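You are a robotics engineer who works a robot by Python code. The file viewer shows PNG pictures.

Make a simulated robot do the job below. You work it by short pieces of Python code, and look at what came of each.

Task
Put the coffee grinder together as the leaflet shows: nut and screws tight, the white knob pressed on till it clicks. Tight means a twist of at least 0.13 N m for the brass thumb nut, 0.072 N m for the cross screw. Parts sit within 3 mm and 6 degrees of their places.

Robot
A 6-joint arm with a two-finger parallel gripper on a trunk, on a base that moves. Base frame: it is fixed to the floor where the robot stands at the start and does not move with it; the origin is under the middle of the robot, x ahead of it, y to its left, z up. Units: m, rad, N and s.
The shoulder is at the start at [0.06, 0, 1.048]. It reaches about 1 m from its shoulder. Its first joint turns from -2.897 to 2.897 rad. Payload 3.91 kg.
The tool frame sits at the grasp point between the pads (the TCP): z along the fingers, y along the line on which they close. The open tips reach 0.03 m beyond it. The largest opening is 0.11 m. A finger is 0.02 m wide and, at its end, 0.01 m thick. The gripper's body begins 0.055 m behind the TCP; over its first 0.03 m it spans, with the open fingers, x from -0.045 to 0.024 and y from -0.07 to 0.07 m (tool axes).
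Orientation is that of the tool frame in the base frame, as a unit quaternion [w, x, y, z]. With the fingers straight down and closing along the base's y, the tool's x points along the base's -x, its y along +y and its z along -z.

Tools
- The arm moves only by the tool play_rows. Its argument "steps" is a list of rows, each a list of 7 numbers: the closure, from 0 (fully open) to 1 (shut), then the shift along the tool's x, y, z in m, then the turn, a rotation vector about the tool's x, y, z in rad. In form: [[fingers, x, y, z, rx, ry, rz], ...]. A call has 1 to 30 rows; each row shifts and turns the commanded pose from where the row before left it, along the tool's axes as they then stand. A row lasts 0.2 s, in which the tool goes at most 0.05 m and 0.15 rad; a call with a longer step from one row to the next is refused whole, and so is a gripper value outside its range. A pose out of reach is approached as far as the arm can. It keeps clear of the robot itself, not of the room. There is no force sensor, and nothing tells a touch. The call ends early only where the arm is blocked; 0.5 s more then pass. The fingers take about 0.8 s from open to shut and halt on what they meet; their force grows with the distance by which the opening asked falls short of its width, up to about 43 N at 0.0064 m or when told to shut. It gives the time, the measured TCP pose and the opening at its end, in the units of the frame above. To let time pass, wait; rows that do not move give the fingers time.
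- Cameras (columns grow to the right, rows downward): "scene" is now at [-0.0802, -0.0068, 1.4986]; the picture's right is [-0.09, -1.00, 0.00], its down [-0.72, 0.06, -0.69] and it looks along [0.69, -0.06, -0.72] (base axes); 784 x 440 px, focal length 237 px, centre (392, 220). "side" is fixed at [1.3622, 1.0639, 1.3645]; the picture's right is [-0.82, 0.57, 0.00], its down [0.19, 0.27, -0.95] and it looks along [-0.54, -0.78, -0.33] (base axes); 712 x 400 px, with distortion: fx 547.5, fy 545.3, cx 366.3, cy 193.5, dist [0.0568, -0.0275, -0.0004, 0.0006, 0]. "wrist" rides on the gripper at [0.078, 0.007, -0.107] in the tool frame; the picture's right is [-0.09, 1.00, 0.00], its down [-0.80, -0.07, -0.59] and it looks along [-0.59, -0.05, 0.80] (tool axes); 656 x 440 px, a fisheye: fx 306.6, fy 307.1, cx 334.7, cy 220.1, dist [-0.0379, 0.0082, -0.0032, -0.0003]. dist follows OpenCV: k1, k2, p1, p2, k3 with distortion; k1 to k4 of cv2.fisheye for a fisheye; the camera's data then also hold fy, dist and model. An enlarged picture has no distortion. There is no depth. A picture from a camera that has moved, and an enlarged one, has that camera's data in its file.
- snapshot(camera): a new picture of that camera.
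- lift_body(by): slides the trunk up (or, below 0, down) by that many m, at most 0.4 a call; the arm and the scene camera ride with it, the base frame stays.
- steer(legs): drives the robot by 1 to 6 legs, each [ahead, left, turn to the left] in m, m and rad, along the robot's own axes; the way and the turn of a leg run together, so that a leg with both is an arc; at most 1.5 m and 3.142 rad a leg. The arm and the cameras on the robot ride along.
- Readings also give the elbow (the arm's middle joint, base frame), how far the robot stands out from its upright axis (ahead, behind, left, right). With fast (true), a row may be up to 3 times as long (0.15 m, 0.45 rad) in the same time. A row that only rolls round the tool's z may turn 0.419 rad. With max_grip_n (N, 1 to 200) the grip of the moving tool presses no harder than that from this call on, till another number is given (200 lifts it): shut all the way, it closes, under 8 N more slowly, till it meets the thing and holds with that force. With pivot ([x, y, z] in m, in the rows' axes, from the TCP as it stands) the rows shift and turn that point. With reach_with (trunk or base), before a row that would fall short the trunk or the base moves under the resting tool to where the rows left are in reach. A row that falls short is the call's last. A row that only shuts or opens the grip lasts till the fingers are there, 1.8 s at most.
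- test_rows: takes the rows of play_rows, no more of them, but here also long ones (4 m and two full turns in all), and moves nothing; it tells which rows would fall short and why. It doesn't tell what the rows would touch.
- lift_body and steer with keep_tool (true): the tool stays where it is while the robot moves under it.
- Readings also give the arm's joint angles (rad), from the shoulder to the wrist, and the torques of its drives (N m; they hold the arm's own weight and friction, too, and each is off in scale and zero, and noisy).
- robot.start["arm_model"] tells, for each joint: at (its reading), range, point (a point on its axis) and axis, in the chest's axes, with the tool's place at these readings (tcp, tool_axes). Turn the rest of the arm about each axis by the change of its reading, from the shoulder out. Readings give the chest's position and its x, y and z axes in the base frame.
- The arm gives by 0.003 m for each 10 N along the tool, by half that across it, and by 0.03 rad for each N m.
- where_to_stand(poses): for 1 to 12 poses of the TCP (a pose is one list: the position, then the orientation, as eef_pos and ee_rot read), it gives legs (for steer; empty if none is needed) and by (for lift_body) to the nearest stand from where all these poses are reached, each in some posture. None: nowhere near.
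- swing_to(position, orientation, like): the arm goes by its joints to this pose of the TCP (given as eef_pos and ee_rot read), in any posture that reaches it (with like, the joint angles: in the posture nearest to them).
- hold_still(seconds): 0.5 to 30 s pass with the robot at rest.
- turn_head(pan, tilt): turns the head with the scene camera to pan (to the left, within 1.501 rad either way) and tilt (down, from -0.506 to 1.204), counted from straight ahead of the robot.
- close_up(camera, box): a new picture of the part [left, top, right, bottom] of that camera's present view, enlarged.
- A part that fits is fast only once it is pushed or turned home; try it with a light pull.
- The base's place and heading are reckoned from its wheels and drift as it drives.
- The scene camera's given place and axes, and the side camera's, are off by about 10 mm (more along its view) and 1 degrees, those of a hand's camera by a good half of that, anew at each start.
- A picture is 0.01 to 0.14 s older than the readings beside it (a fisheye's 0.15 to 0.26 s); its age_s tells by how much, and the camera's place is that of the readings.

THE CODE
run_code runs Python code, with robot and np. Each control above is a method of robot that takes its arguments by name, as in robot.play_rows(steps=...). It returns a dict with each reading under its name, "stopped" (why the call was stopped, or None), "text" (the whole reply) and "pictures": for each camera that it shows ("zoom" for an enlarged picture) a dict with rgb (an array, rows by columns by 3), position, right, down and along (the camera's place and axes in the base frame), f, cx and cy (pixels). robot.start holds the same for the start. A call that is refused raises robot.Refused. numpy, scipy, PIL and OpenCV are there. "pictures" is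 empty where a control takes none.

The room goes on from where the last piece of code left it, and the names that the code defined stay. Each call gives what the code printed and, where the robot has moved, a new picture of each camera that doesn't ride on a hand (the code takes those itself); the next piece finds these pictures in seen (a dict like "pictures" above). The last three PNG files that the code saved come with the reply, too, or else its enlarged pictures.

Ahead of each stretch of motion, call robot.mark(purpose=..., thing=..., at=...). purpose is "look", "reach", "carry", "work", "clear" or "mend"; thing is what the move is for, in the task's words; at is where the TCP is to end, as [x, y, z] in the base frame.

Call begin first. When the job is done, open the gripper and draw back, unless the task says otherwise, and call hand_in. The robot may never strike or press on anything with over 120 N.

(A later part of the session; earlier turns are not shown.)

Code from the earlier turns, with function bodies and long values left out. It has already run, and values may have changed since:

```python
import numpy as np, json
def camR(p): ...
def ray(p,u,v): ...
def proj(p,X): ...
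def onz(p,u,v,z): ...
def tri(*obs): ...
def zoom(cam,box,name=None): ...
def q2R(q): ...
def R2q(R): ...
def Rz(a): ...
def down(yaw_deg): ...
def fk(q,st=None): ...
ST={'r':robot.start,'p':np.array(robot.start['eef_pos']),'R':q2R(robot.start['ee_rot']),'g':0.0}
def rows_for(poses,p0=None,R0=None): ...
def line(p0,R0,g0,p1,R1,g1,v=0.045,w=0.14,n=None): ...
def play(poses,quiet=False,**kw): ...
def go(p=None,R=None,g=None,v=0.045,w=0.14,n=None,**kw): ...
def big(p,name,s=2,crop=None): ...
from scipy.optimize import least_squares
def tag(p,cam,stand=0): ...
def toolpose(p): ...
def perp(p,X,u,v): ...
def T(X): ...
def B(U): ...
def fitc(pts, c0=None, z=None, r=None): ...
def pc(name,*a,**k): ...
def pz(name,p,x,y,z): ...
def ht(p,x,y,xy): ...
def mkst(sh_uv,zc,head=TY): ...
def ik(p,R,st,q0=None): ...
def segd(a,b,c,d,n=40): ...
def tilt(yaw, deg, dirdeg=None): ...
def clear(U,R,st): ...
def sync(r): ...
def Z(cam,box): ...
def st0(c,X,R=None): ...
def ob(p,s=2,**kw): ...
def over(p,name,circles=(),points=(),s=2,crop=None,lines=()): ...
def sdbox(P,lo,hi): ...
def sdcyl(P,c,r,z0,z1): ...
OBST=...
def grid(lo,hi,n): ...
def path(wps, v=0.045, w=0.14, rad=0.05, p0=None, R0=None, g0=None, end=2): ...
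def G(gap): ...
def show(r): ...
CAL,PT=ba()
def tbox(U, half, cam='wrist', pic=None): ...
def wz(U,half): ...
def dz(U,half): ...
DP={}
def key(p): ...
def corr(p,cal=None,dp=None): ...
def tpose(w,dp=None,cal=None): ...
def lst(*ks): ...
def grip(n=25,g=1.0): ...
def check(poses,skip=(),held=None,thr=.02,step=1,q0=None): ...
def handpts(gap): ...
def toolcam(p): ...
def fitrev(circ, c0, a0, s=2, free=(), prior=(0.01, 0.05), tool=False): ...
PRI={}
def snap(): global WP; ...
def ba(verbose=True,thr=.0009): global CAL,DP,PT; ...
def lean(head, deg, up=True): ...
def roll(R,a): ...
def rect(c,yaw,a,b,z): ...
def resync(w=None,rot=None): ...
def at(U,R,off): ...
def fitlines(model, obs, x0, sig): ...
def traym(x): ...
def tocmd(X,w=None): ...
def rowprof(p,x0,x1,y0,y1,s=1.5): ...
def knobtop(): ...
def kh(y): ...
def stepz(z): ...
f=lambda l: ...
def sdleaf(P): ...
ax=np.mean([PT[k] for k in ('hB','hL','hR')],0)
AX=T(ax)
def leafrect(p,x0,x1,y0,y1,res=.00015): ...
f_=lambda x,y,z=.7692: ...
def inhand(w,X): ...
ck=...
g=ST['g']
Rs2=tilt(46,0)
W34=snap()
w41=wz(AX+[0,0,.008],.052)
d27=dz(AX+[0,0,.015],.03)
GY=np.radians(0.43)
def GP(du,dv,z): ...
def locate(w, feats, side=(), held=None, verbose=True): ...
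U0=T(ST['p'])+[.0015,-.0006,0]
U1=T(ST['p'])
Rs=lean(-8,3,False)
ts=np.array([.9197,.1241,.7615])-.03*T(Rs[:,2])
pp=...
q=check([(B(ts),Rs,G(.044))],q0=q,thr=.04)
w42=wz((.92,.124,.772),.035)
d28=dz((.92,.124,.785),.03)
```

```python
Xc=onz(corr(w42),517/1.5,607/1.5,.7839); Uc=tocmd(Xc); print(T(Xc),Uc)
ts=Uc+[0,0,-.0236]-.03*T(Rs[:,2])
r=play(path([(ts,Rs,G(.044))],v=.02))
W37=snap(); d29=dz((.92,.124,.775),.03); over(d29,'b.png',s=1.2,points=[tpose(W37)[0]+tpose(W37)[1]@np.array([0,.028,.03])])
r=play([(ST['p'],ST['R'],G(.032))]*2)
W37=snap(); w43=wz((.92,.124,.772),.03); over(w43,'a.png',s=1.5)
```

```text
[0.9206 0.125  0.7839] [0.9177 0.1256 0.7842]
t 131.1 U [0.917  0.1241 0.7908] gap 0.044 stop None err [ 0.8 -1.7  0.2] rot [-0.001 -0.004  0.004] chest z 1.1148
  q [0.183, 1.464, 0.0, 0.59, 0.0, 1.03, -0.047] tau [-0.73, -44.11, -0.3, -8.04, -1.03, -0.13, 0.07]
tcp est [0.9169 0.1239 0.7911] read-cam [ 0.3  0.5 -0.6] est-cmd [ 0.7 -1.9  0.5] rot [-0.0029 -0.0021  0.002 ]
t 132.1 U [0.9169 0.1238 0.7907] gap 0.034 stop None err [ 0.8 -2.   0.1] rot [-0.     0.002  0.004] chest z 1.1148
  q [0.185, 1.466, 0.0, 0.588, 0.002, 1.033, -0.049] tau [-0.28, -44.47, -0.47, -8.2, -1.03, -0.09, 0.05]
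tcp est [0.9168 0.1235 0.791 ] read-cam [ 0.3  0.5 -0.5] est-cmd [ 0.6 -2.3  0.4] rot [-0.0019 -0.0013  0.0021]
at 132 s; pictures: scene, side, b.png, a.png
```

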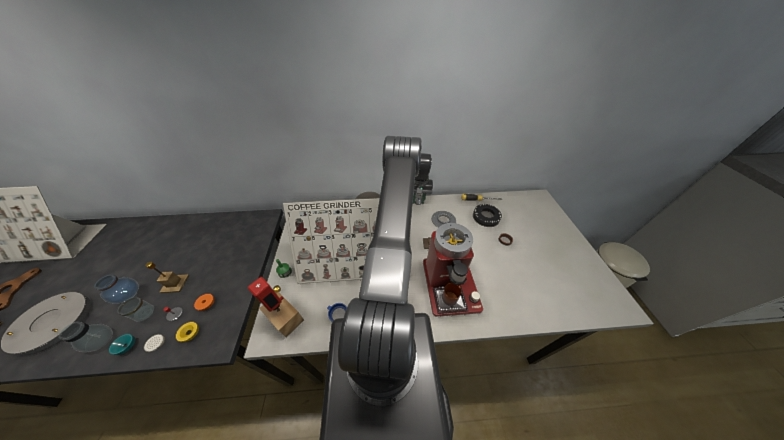

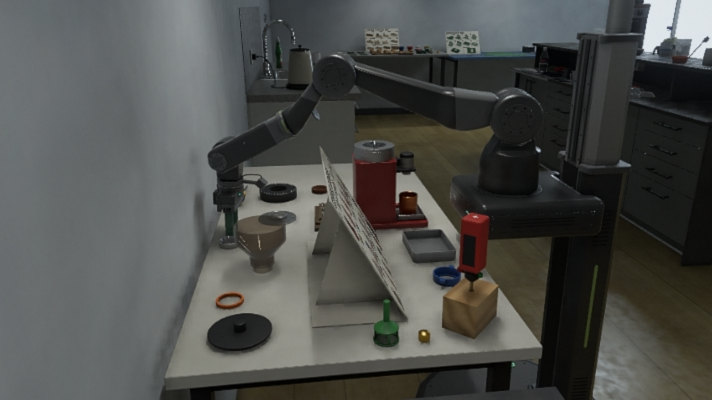

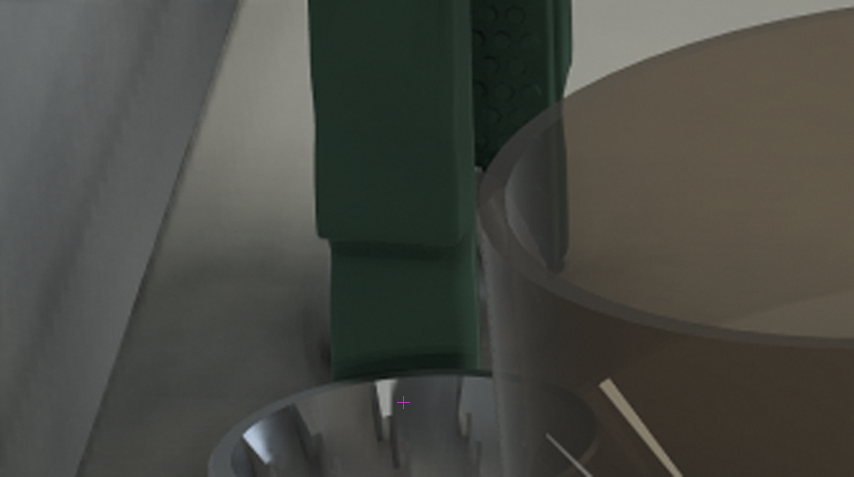

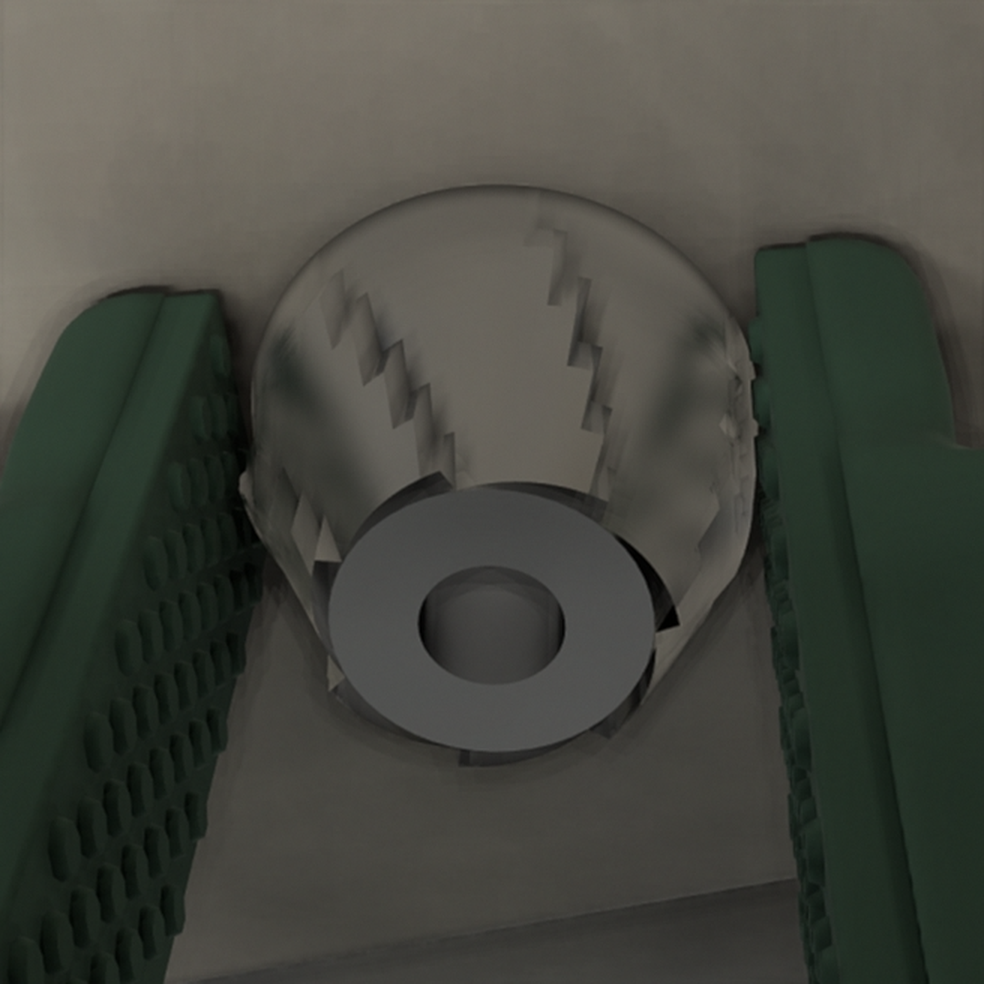

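```python
c0,up=inhand(W37,B([.9197,.1241,.7839])); print(c0,up)
ck,ak,hr=fitrev([[w43,0,.0042,[(418,625),(565,627),(492,566),(492,685)]],[w43,0,.0093,[(328,615),(655,628),(490,488),(495,751)]],[w43,-.0235,.017,[(485,185),(330,245),(640,230),(265,340)]]],c0,up,s=1.5,free=[(0,'r'),(1,'r'),(2,'r')],tool=True,prior=(.001,.01))
cb=ck-ak*.0239; g=ST['g']; hov=at(AX+[0.0005,.0015,.0123+.007],Rs,cb)
pp=path([(ts+[-.01,0,.12],Rs,g),((.78,.10,1.07),Rs,g),(hov+[.01,0,.035],Rs,g),(hov+[0,0,.018],Rs,g),(hov,Rs,g)],rad=.025,v=.04); q=check(pp,held=.034)
robot.mark(purpose='carry',thing='cone burr',at=B(hov-[0,0,.042]).tolist())
r=play(pp); W38=snap(); tp,tR=tpose(W38); cir=[(tp+tR@ck,.0093),(tp+tR@cb,.017),(PT['shaft'],.0025),(ax,.033)]
w44=wz(AX+[0,0,.012],.052); over(w44,'a.png',circles=cir,points=[PT[k] for k in ('hB','hL','hR')],s=1.7)
d30=dz(AX+[0,0,.02],.03); over(d30,'b.png',circles=cir[:3],s=1.6)
```

```text
[-0.0024  0.001   0.0072] [-0.0538 -0.0017 -0.9986]
c [-0.0022  0.0004  0.0064] +- [0.51 0.11 0.79] axis [-0.0575  0.0013 -0.9983] h,r [[0.0, 0.0044], [0.0, 0.0098], [-0.0235, 0.0168]] rms px 0.90
n 18 close: {('finger', 'head'): (0.018, 17), ('finger', 'shaft'): (0.014, 17)} 
 qmin [ 0.18  0.38  0.    0.63  0.    0.79 -0.37] qmax [ 0.49  1.42  0.    1.89  0.03  1.15 -0.04] maxstep 0.11
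t 136.2 U [0.5129 0.0904 1.0459] gap 0.034 stop None err [ 0.3 -1.7  1. ] rot [-0.     0.002  0.004] chest z 1.1143
  q [0.49, 0.419, 0.0, 1.874, 0.024, 0.798, -0.372] tau [-0.35, -19.66, -0.23, -6.92, -0.98, -0.03, 0.08]
tcp est [0.513  0.0901 1.0463] read-cam [-0.2  0.7 -0.8] est-cmd [ 0.4 -2.1  1.4] rot [-0.0018 -0.0003  0.0023]
at 136 s; pictures: scene, side, a.png, b.png
```

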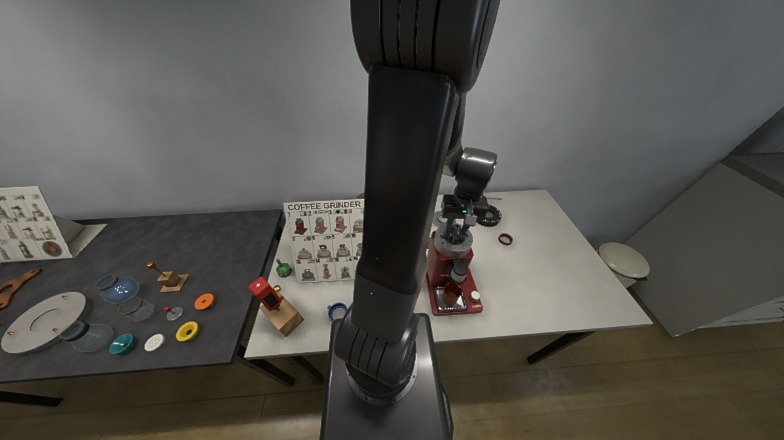

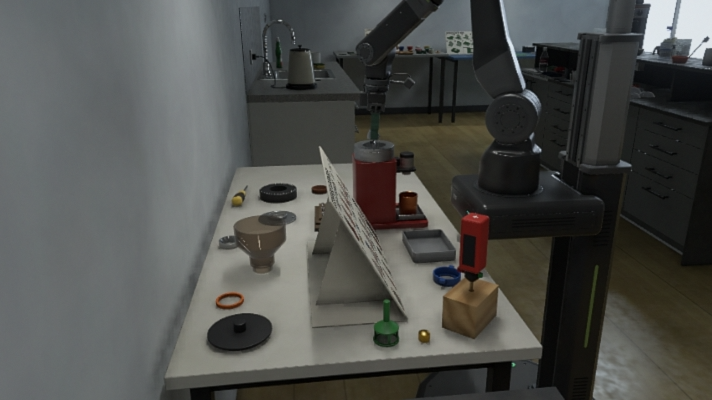

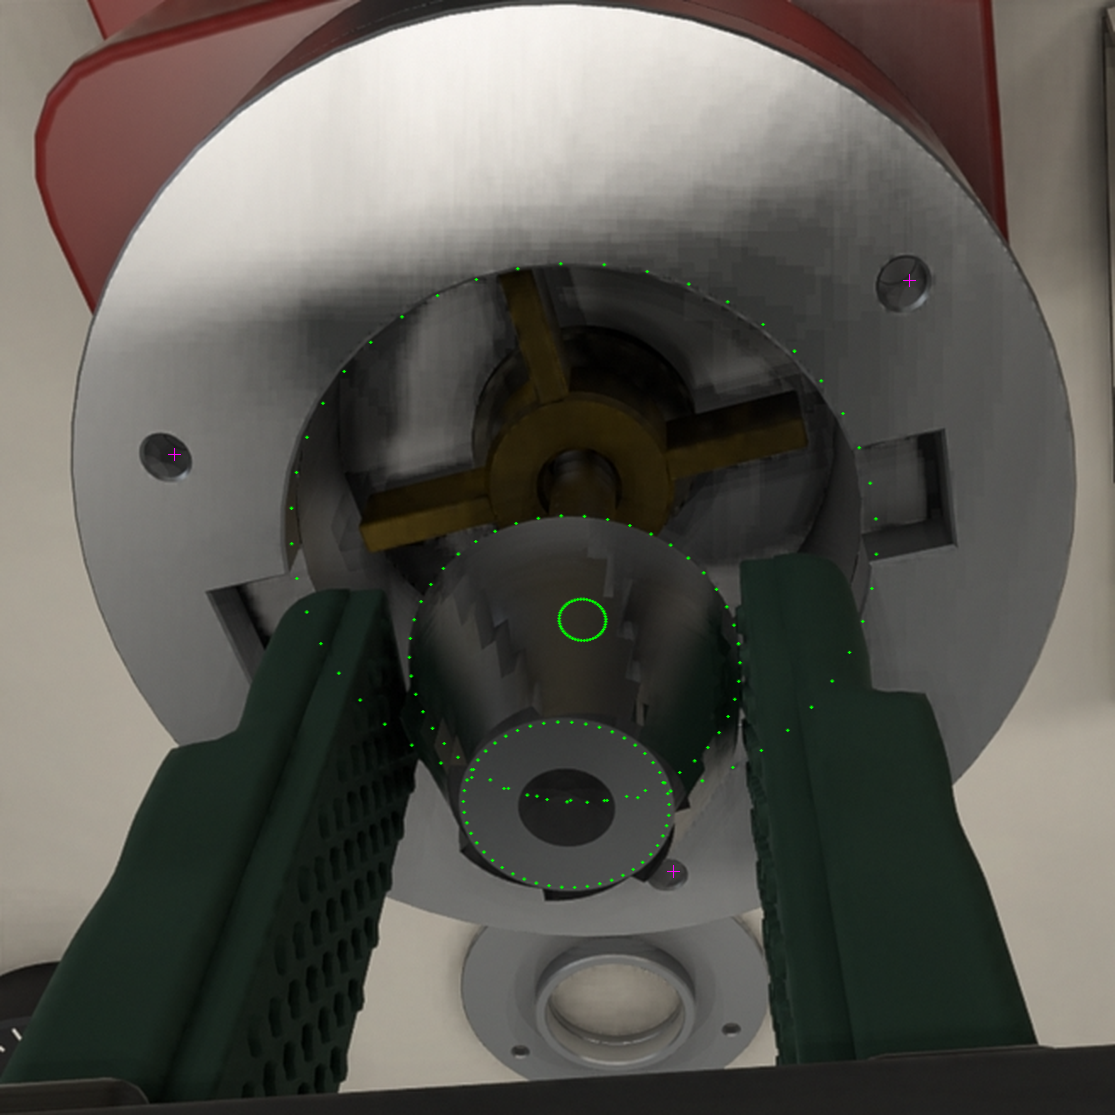

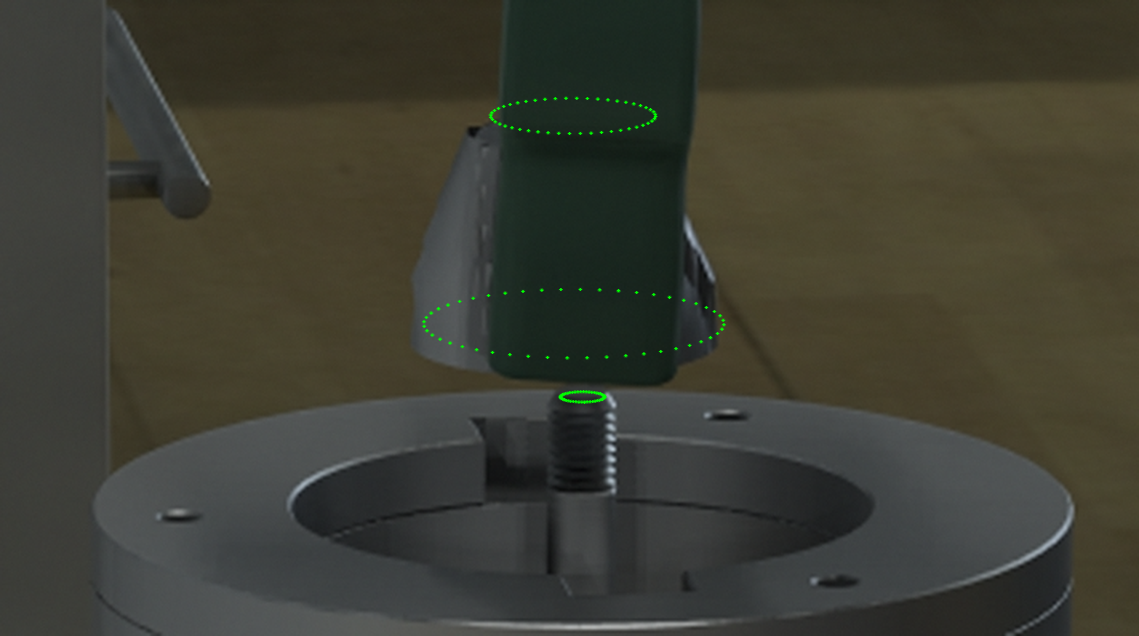

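```python
def align(w,feats,held,side=None,target=None):
    # wrist gives the ray through the held point; the side picture fixes its place along that ray
    locate(w,feats); t,R=tpose(w); X=t+R@held
    if side:
        p,s,uv=side; q=corr(p); o=corr(w)['position']; d=(X-o)/np.linalg.norm(X-o)
        def f(x):
            Y=X+d*x[0]+[0,0,x[1]]+B([x[2],x[3],0]); e=(proj(q,Y)[0]-np.array([a if a is not None else 0 for a in uv])/s)*1.5/q['f']
            return [e[0]/.0001,(e[1]/.0004 if uv[1] is not None else 0),x[0]/.0015,x[1]/.0003,x[2]/.0002,x[3]/.0002]
        x=least_squares(f,np.zeros(4),x_scale=.001).x; print('along ray',(x*1000).round(1)); X=X+d*x[0]+[0,0,x[1]]+B([x[2],x[3],0])
    tg=AX if target is None else target; U=T(X); print('held',U,'off mm',((U-tg)*1000).round(1)); return U
U=align(W38,[(w44,1.7,'hR',(166,457)),(w44,1.7,'hL',(904,283)),(w44,1.7,'hB',(668,875)),(w44,1.7,'sRF',(206,591)),(w44,1.7,'sLF',(945,429)),(w44,1.7,'sLB',(958,545))],cb,(d30,1.6,(565,339)))
```

```text
res(sig) [-0.4 -0.1  0.4 -0.8  0.2  0.   0.9 -0.3 -0.4 -0.  -0.7  1.2] est-cmd [ 0.8 -1.5  0.3]
along ray [ 1.1  0.1  0.1 -0. ]
held [0.5165 0.0904 1.0142] off mm [ 1.9 -0.2 18.7]
at 136 s; pictures: none, as the robot has not moved
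```

```python
U0=T(ST['p'])+[-.0019,.0002,0]
r=play([(B(U0+[0,0,-z]),Rs,g) for z in (.0015,.003,.004)])
W39=snap(); tp,tR=tpose(W39); cir=[(tp+tR@cb,.017),(PT['shaft'],.0025)]
w45=wz(AX+[0,0,.008],.052); over(w45,'a.png',circles=cir,points=[PT[k] for k in ('hB','hL','hR')],s=1.5)
d31=dz(AX+[0,0,.02],.03); over(d31,'b.png',s=1.6,crop=(350,150,800,560))
```

```text
t 137.1 U [0.5099 0.0902 1.042 ] gap 0.034 stop None err [-0.8 -2.2  1.1] rot [-0.002 -0.     0.004] chest z 1.1143
  q [0.492, 0.424, 0.0, 1.885, 0.024, 0.782, -0.374] tau [-0.07, -18.72, -0.5, -6.29, -0.88, -0.12, 0.01]
tcp est [0.5104 0.0901 1.0414] read-cam [-1.   0.2  1.3] est-cmd [-0.3 -2.3  0.4] rot [-0.0004 -0.0015  0.0024]
at 137 s; pictures: scene, side, a.png, b.png
```

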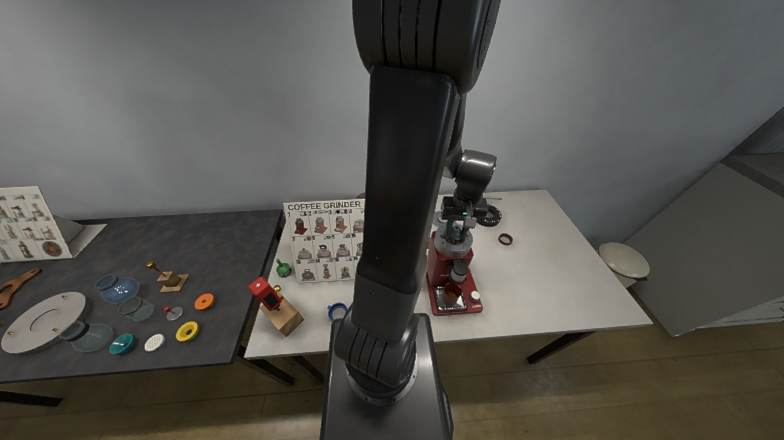

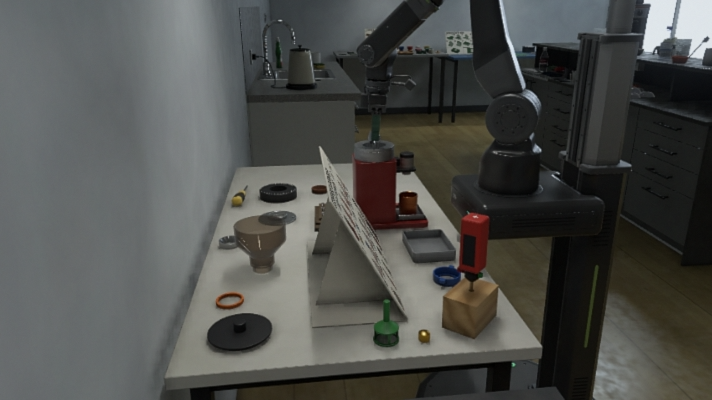

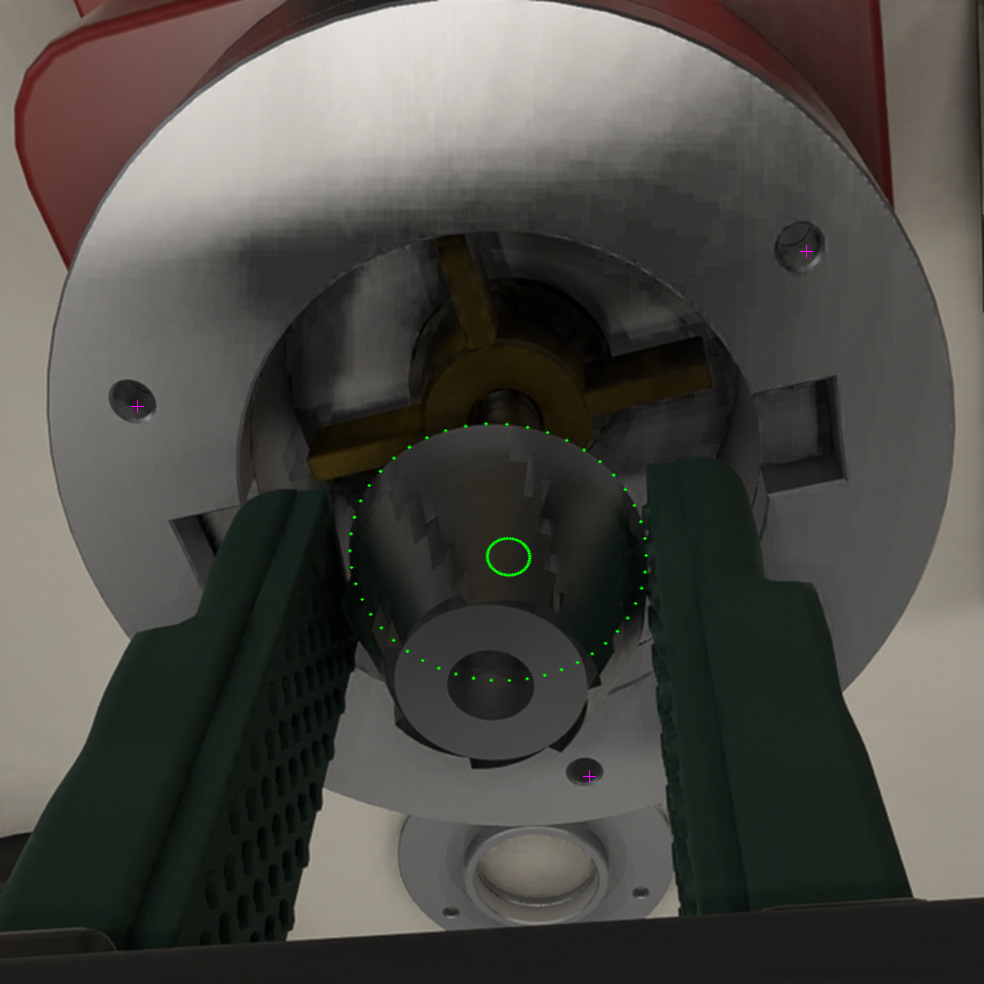

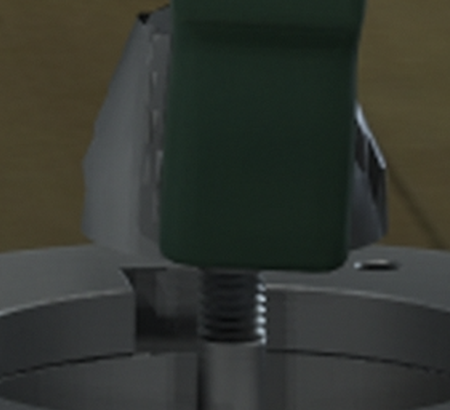

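```python
U0=T(ST['p'])+[0.0001,.0003,0]
r=play([(B(U0+[0,0,-z]),Rs,g) for z in (.002,.004,.007,.011,.017,.024,.030,.034,.0365)])
W40=snap(); over(wz(AX+[0,0,-.005],.042),'a.png',s=1.3,circles=[(GP(0,0,.9967),.0098)],points=[PT[k] for k in ('hB','hL','hR')])
over(dz(AX+[0,0,.005],.03),'b.png',s=1.2)
```

```text
t 139.2 U [0.5091 0.0905 1.0046] gap 0.0338 stop None err [-1.7 -2.2  0.2] rot [-0.002 -0.     0.004] chest z 1.1144
  q [0.492, 0.506, 0.0, 1.916, 0.026, 0.668, -0.377] tau [0.24, -21.07, -0.3, -5.17, -0.61, 0.12, -0.01]
tcp est [0.5101 0.0905 1.0045] read-cam [-2.   0.1  0.1] est-cmd [-0.7 -2.2  0.1] rot [ 0.0011 -0.0022  0.0024]
at 139 s; pictures: scene, side, a.png, b.png
```

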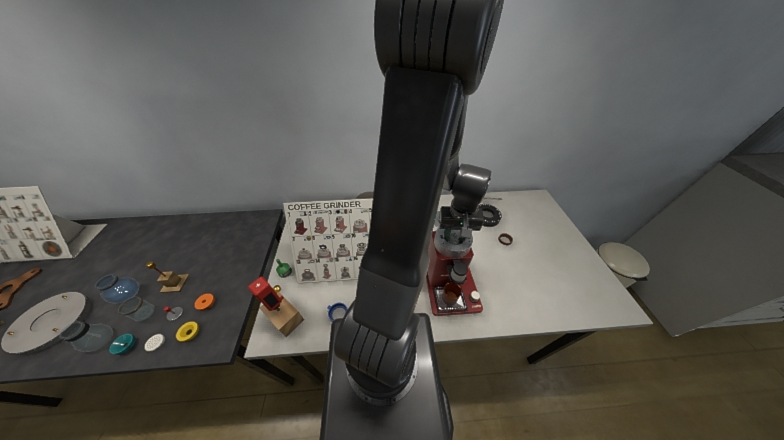

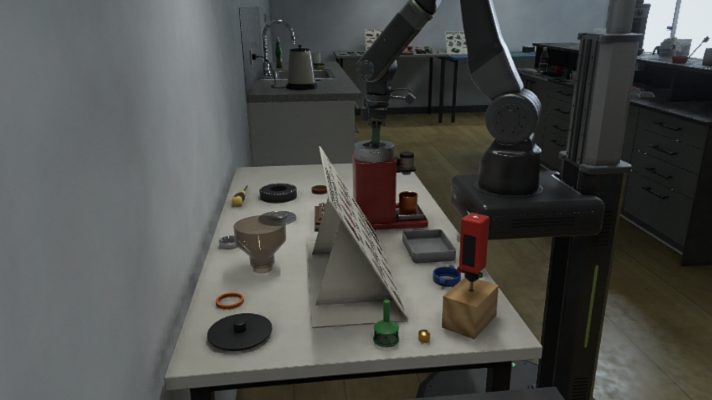

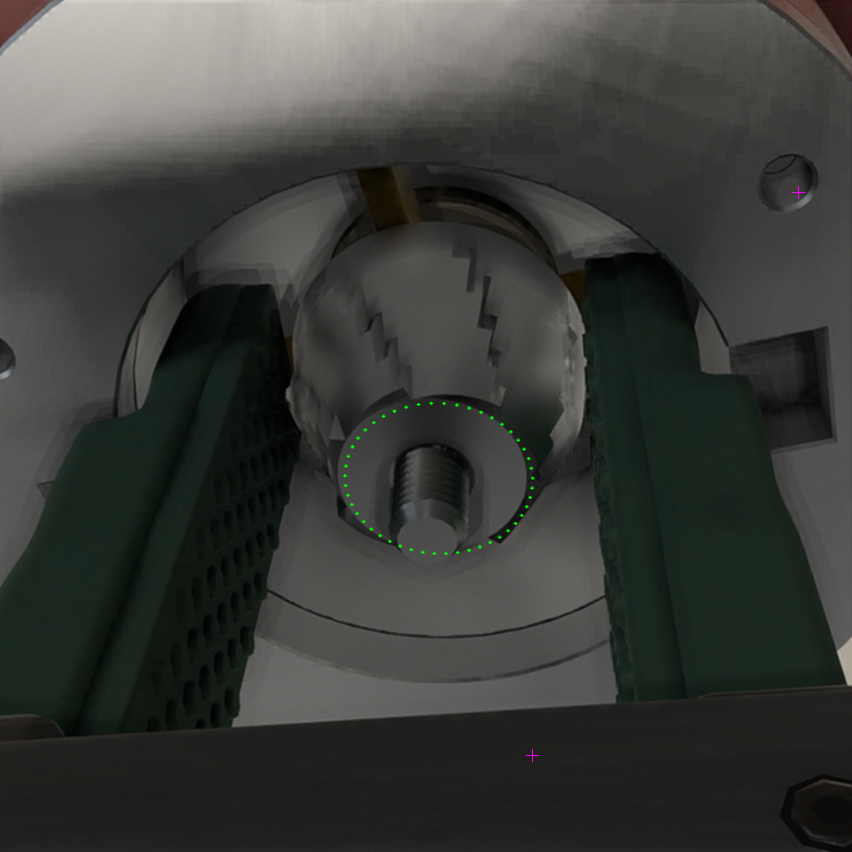

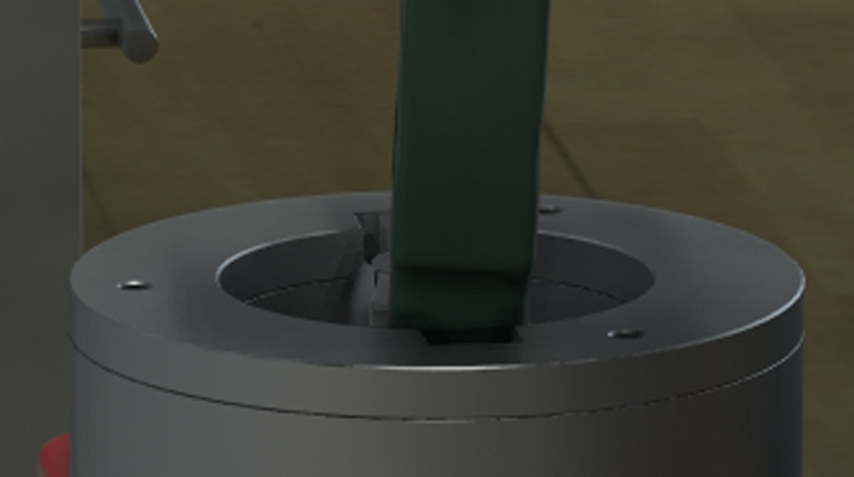

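```python
OBST['wood']=lambda P:sdbox((P-[.394,.640,0])@Rz(np.radians(47.7)),[-.052,-.035,.76],[.052,.035,.83]); OBST['driver']=lambda P:sdbox((P-[.395,.639,0])@Rz(np.radians(47.7)),[-.024,-.022,.83],[.024,.022,.987])
OBST['stopper']=lambda P:np.minimum(sdcyl(P,[.5693,.6824],.024,.76,.80),sdcyl(P,[.5693,.6824],.006,.76,.844))
U1=T(ST['p']); Rn=tilt(-45,0); tn=np.array([.498,.6914,.7635+.03])
pp=path([(U1+[0,0,.07],Rs,G(.039)),((.50,.20,1.10),tilt(-12,0),G(.036)),((.50,.62,1.09),tilt(-42,0),G(.034)),(tn+[0,0,.2],Rn,G(.034)),(tn+[0,0,.05],Rn,G(.034))],rad=.03); q=check(pp,thr=.03)
q=check([(B(tn),Rn,G(.03))],q0=q,thr=.04)
```

```text
n 21 close: {('finger', 'head'): (0.004, 0), ('finger', 'shaft'): (0.015, 0), ('body', 'driver'): (0.015, 17), ('finger', 'wood'): (0.024, 20), ('finger', 'stopper'): (0.029, 20)} 
 qmin [-1.05  0.15  0.    1.64 -0.    0.5  -0.36] qmax [0.49 1.   0.   2.02 0.02 1.   1.84] maxstep 0.21
n 1 close: {('finger', 'table'): (0.002, 0), ('finger', 'wood'): (0.024, 0), ('finger', 'stopper'): (0.022, 0), ('body', 'driver'): (0.015, 0), ('body', 'wood'): (0.019, 0), ('body', 'stopper'): (0.016, 0), ('forelat', 'driver'): (0.031, 0)} 
 qmin [-1.05  1.12  0.    1.61 -0.    0.42  1.84] qmax [-1.05  1.12  0.    1.61 -0.    0.42  1.84] maxstep 0
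at 139 s; pictures: none, as the robot has not moved
```

```python
import inspect
print(T(ST['p']), ST['g'], len(pp), T(pp[-1][0]), pp[-1][2])
print(OBST)
```

```text
[0.5108 0.0927 1.0044] 0.7090909090909091 21 [0.498  0.6914 0.8435] 0.6909090909090909
{'leaflet': <function sdleaf at 0x7f4d2e19bba0>, 'stand': <function <lambda> at 0x7f4d2e177d80>, 'wall': <function <lambda> at 0x7f4d2ddf5d00>, 'table': <function <lambda> at 0x7f4d2e177880>, 'column': <function <lambda> at 0x7f4d2e19a7a0>, 'head': <function <lambda> at 0x7f4d2e19a0c0>, 'shaft': <function <lambda> at 0x7f4d2e19aca0>, 'bracket': <function <lambda> at 0x7f4d2e19ac00>, 'block': <function <lambda> at 0x7f4d2e19aac0>, 'gbase': <function <lambda> at 0x7f4d2e177ba0>, 'driver': <function <lambda> at 0x7f4d2dde9da0>, 'wood': <function <lambda> at 0x7f4d2dde8040>, 'hopper': <function <lambda> at 0x7f4d2ddf42c0>, 'stopper': <function <lambda> at 0x7f4d2ddea0c0>, 'dial': <function <lambda> at 0x7f4d2dde99e0>, 'scrap': <function <lambda> at 0x7f4d2e198040>, 'shelf': <function <lambda> at 0x7f4d2e19aa20>, 'armbase': <function <lambda> at 0x7f4d2e19ab60>, 'spout': <function <lambda> at 0x7f4d2e19ade0>, 'stem': <function <lambda> at 0x7f4d2e1758a0>, 'knob': <function <lambda> at 0x7f4d2dde9940>, 'tray': <function <lambda> at 0x7f4d2dde93a0>, 'brown': <function <lambda> at 0x7f4d2dde8900>, 'rack': <function <lambda> at 0x7f4d2dde9a80>, 'cup': <function <lambda> at 0x7f4d2e199a80>, 'lid': <function <lambda> at 0x7f4d2e1994e0>}
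at 139 s; pictures: none, as the robot has not moved
```

```python
for p in pp: print(T(p[0]).round(3), round(p[2],3))
```

```text
[0.511 0.093 1.031] 0.645
[0.51  0.103 1.072] 0.673
[0.506 0.143 1.086] 0.673
[0.502 0.186 1.096] 0.673
[0.5   0.229 1.099] 0.691
[0.5   0.273 1.098] 0.691
[0.5   0.316 1.097] 0.691
[0.5   0.36  1.096] 0.691
[0.5   0.404 1.095] 0.691
[0.5   0.447 1.094] 0.691
[0.5   0.491 1.093] 0.691
[0.5   0.535 1.092] 0.691
[0.5   0.578 1.091] 0.691
[0.5   0.62  1.082] 0.691
[0.499 0.65  1.05 ] 0.691
[0.498 0.675 1.015] 0.691
[0.498 0.691 0.974] 0.691
[0.498 0.691 0.931] 0.691
[0.498 0.691 0.887] 0.691
[0.498 0.691 0.858] 0.691
[0.498 0.691 0.844] 0.691
at 139 s; pictures: none, as the robot has not moved
```

```python
robot.mark(purpose='clear',thing='cone burr',at=B([.511,.093,1.05]).tolist())
play([(ST['p'],Rs,G(.039))]*3)
robot.mark(purpose='reach',thing='brass thumb nut',at=B(tn).tolist())
play(pp)
w=snap(); w1=wz(np.array([.498,.6914,.77]),.03)
over(w1,'a.png',circles=[(B([.498,.6914,.76]),.01),(B([.498,.6914,.77]),.01)],points=[B([.498,.6914,.777])],s=1.5)
big(w,'b.png',1.5)
d1=dz(AX+[0,0,.0],.06); big(d1,'c.png',1.6)
```

```text
t 140.3 U [0.509  0.0905 1.0041] gap 0.0389 stop None err [-1.7 -2.2 -0.3] rot [-0.002  0.002  0.004] chest z 1.1143
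  q [0.492, 0.506, 0.0, 1.916, 0.028, 0.668, -0.377] tau [-0.07, -20.47, -0.27, -5.41, -0.73, -0.05, -0.02]
t 145.5 U [0.4997 0.6888 0.8437] gap 0.0338 stop None err [ 1.7 -2.6  0.2] rot [-0.003 -0.004  0.001] chest z 1.1131
  q [-1.044, 0.997, 0.0, 1.653, -0.012, 0.489, 1.838] tau [-0.01, -31.34, -0.25, -3.16, -0.4, -0.09, -0.02]
tcp est [0.4994 0.6889 0.8429] read-cam [ 0.6 -0.2  1.5] est-cmd [ 1.4 -2.5 -0.6] rot [-0.0021 -0.0049  0.0009]
at 146 s; pictures: scene, side, a.png, b.png, c.png
```

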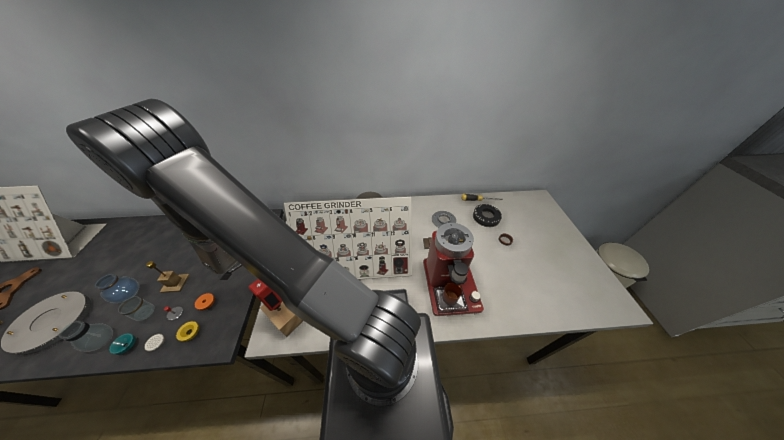

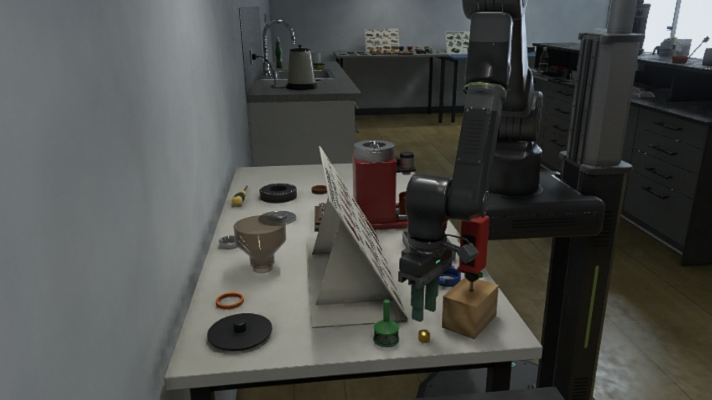

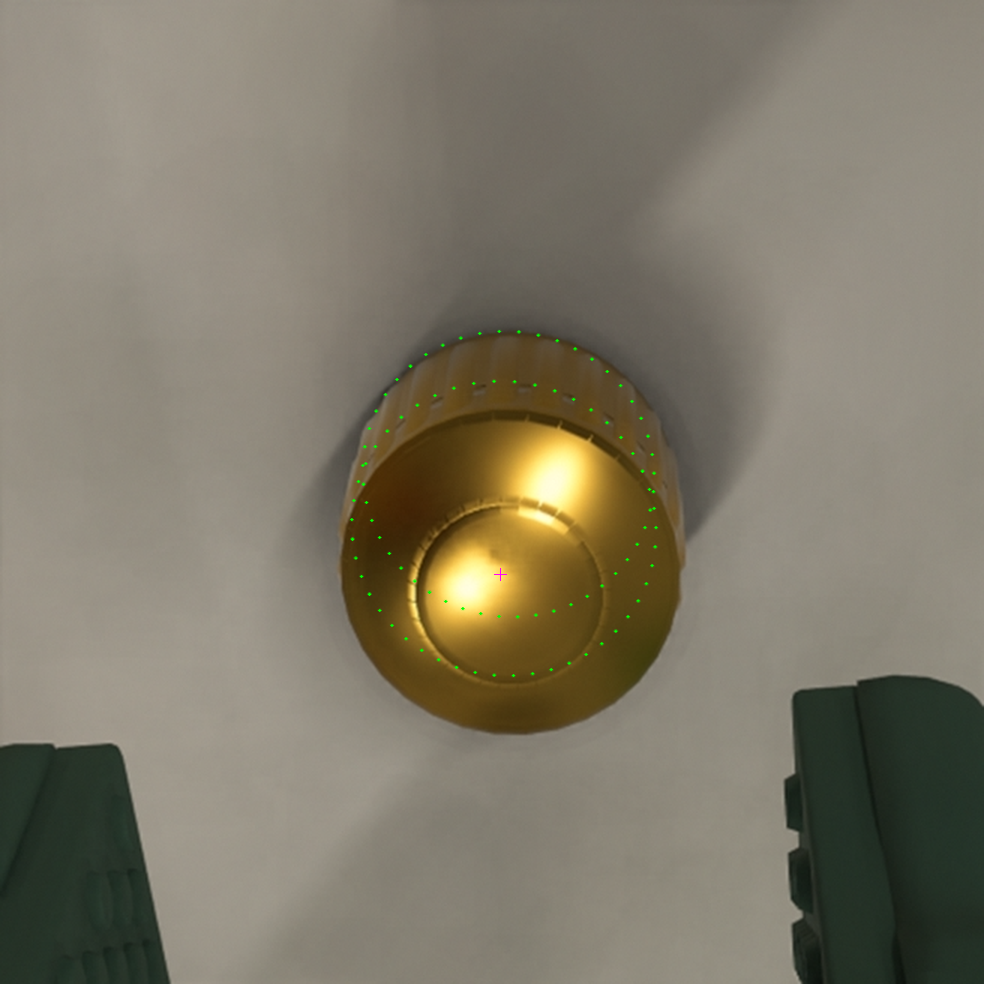

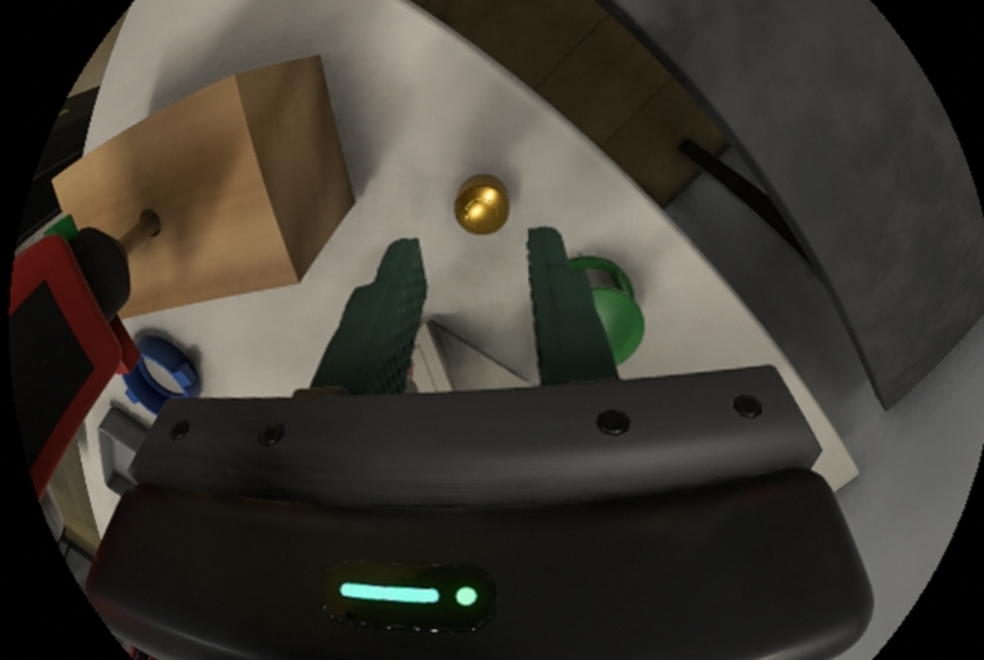

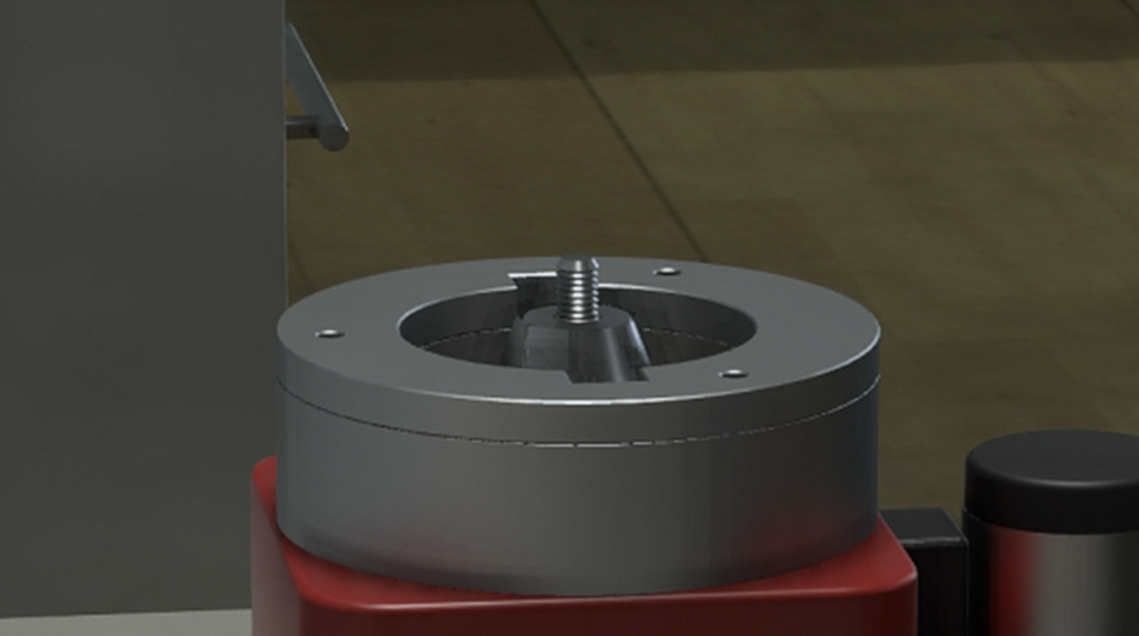

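```python
d2=dz(np.array([.498,.6914,.77]),.025); over(d2,'a.png',circles=[(B([.498,.6914,.76]),.0105),(B([.498,.6914,.775]),.0105)],s=1.6)
c,a,hr=fitrev([[w1,0,.0105,[(510,331),(440,346),(590,355),(640,400),(385,392)]],[w1,.015,.0105,[(510,413),(341,565),(681,575),(515,734),(400,695),(630,690),(400,452),(625,452)]],[w1,.018,.0055,[(510,505),(420,595),(604,595),(512,683)]]],B([.498,.6914,.76]),[0,0,1],s=1.5,free=[(0,'r'),(1,'h'),(1,'r'),(2,'h'),(2,'r')],prior=(np.array([.003,.003,.0003]),.002))
```

```text
c [0.4991 0.6909 0.76  ] +- [0.06 0.28 0.3 ] axis [0.0032 0.0021 1.    ] h,r [[0.0, 0.011], [0.0151, 0.0109], [0.0178, 0.0059]] rms px 1.55
at 146 s; pictures: a.png
```

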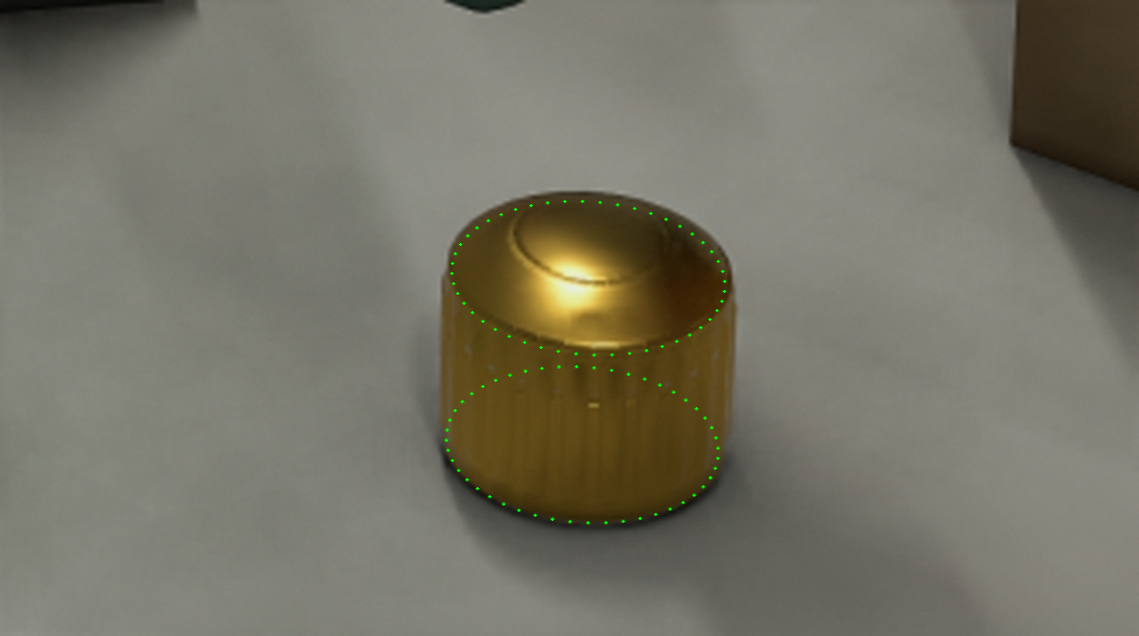

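```python
NUT=c.copy()
tn=tocmd(c+[0,0,.0335]); print(tn)
pq=path([(tn,Rn,G(.034))],v=.025); check(pq,skip=('table',))
play(pq)
w=snap(); w1=wz(T(c)+[0,0,.01],.028)
over(w1,'a.png',circles=[(c,.011),(c+[0,0,.0151],.0109),(c+[0,0,.0178],.0059)],s=1.5)
print(inhand(w,c))
d2=dz(np.array([.498,.6914,.775]),.03); over(d2,'b.png',circles=[(B([.498,.6914,.76]),.011)],s=1.6)
```

```text
[0.4976 0.6934 0.7941]
n 4 close: {('body', 'driver'): (0.015, 0), ('body', 'wood'): (0.019, 3), ('body', 'stopper'): (0.016, 3)} 
 qmin [-1.05  1.02  0.    1.61 -0.    0.42  1.83] qmax [-1.05  1.11  0.    1.64 -0.    0.48  1.84] maxstep 0.04
t 146.7 U [0.498  0.6902 0.7941] gap 0.0338 stop None err [ 0.3 -3.2  0. ] rot [-0.003 -0.006  0.003] chest z 1.1131
  q [-1.047, 1.114, 0.0, 1.618, -0.016, 0.407, 1.843] tau [0.21, -32.16, -0.4, -2.23, -0.43, -0.12, -0.01]
tcp est [0.4988 0.6902 0.7935] read-cam [-1.8  0.   1.2] est-cmd [ 1.2 -3.2 -0.6] rot [-0.0019 -0.006   0.0025]
(array([0.0005, 0.0006, 0.0335]), array([-0.0055,  0.003 , -1.    ]))
at 147 s; pictures: scene, side, a.png, b.png
```

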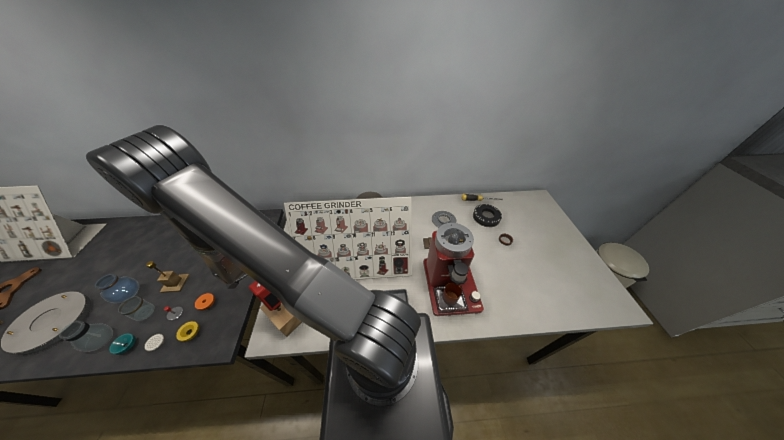

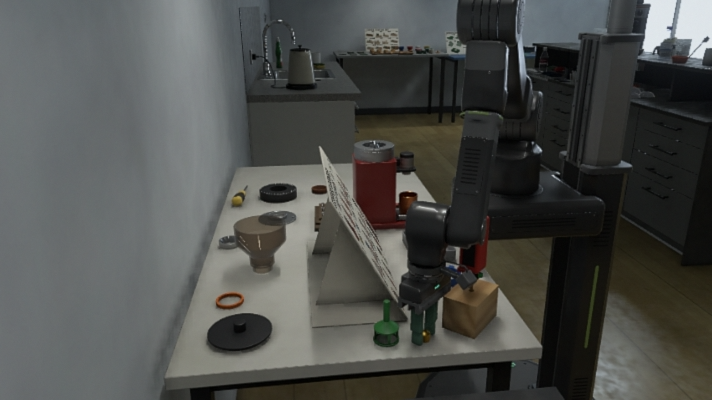

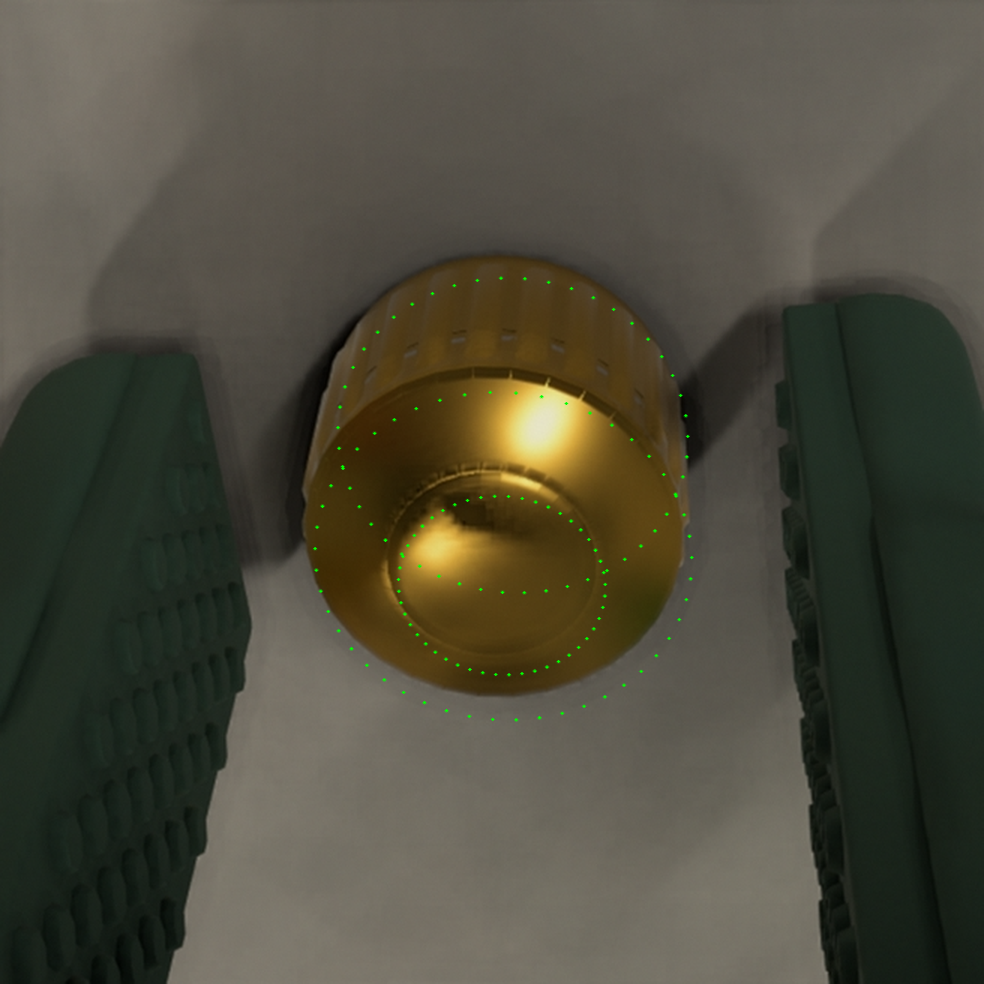

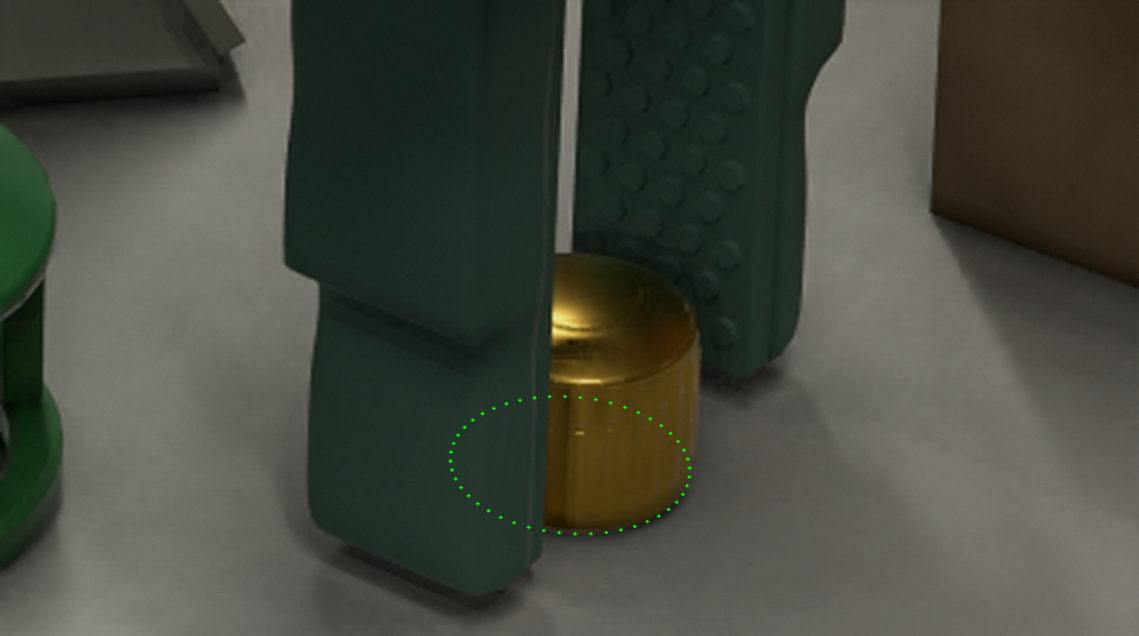

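```python
c2,a2,hr2=fitrev([[w1,0,.011,[(500,255),(430,270),(580,275),(640,325),(375,305)]],[w1,.0151,.0109,[(495,369),(305,530),(683,535),(497,695),(370,650),(620,652),(370,408),(620,412)]],[w1,.0178,.0059,[(492,470),(388,565),(597,565),(495,655)]]],c,[0,0,1],s=1.5,prior=(np.array([.003,.003,.001]),.004))
print(inhand(w,c2))
print(np.array(ST['r']['eef_pos']), T(np.array(ST['r']['eef_pos'])))
```

```text
c [0.4981 0.691  0.7585] +- [0.06 0.14 0.26] axis [0.0029 0.003  1.    ] h,r [[0.0, 0.011], [0.0151, 0.0109], [0.0178, 0.0059]] rms px 1.37
(array([ 0.0013, -0.    ,  0.035 ]), array([-0.0055,  0.003 , -1.    ]))
[0.7604 0.3823 0.7941] [0.498  0.6902 0.7941]
at 147 s; pictures: none, as the robot has not moved
```

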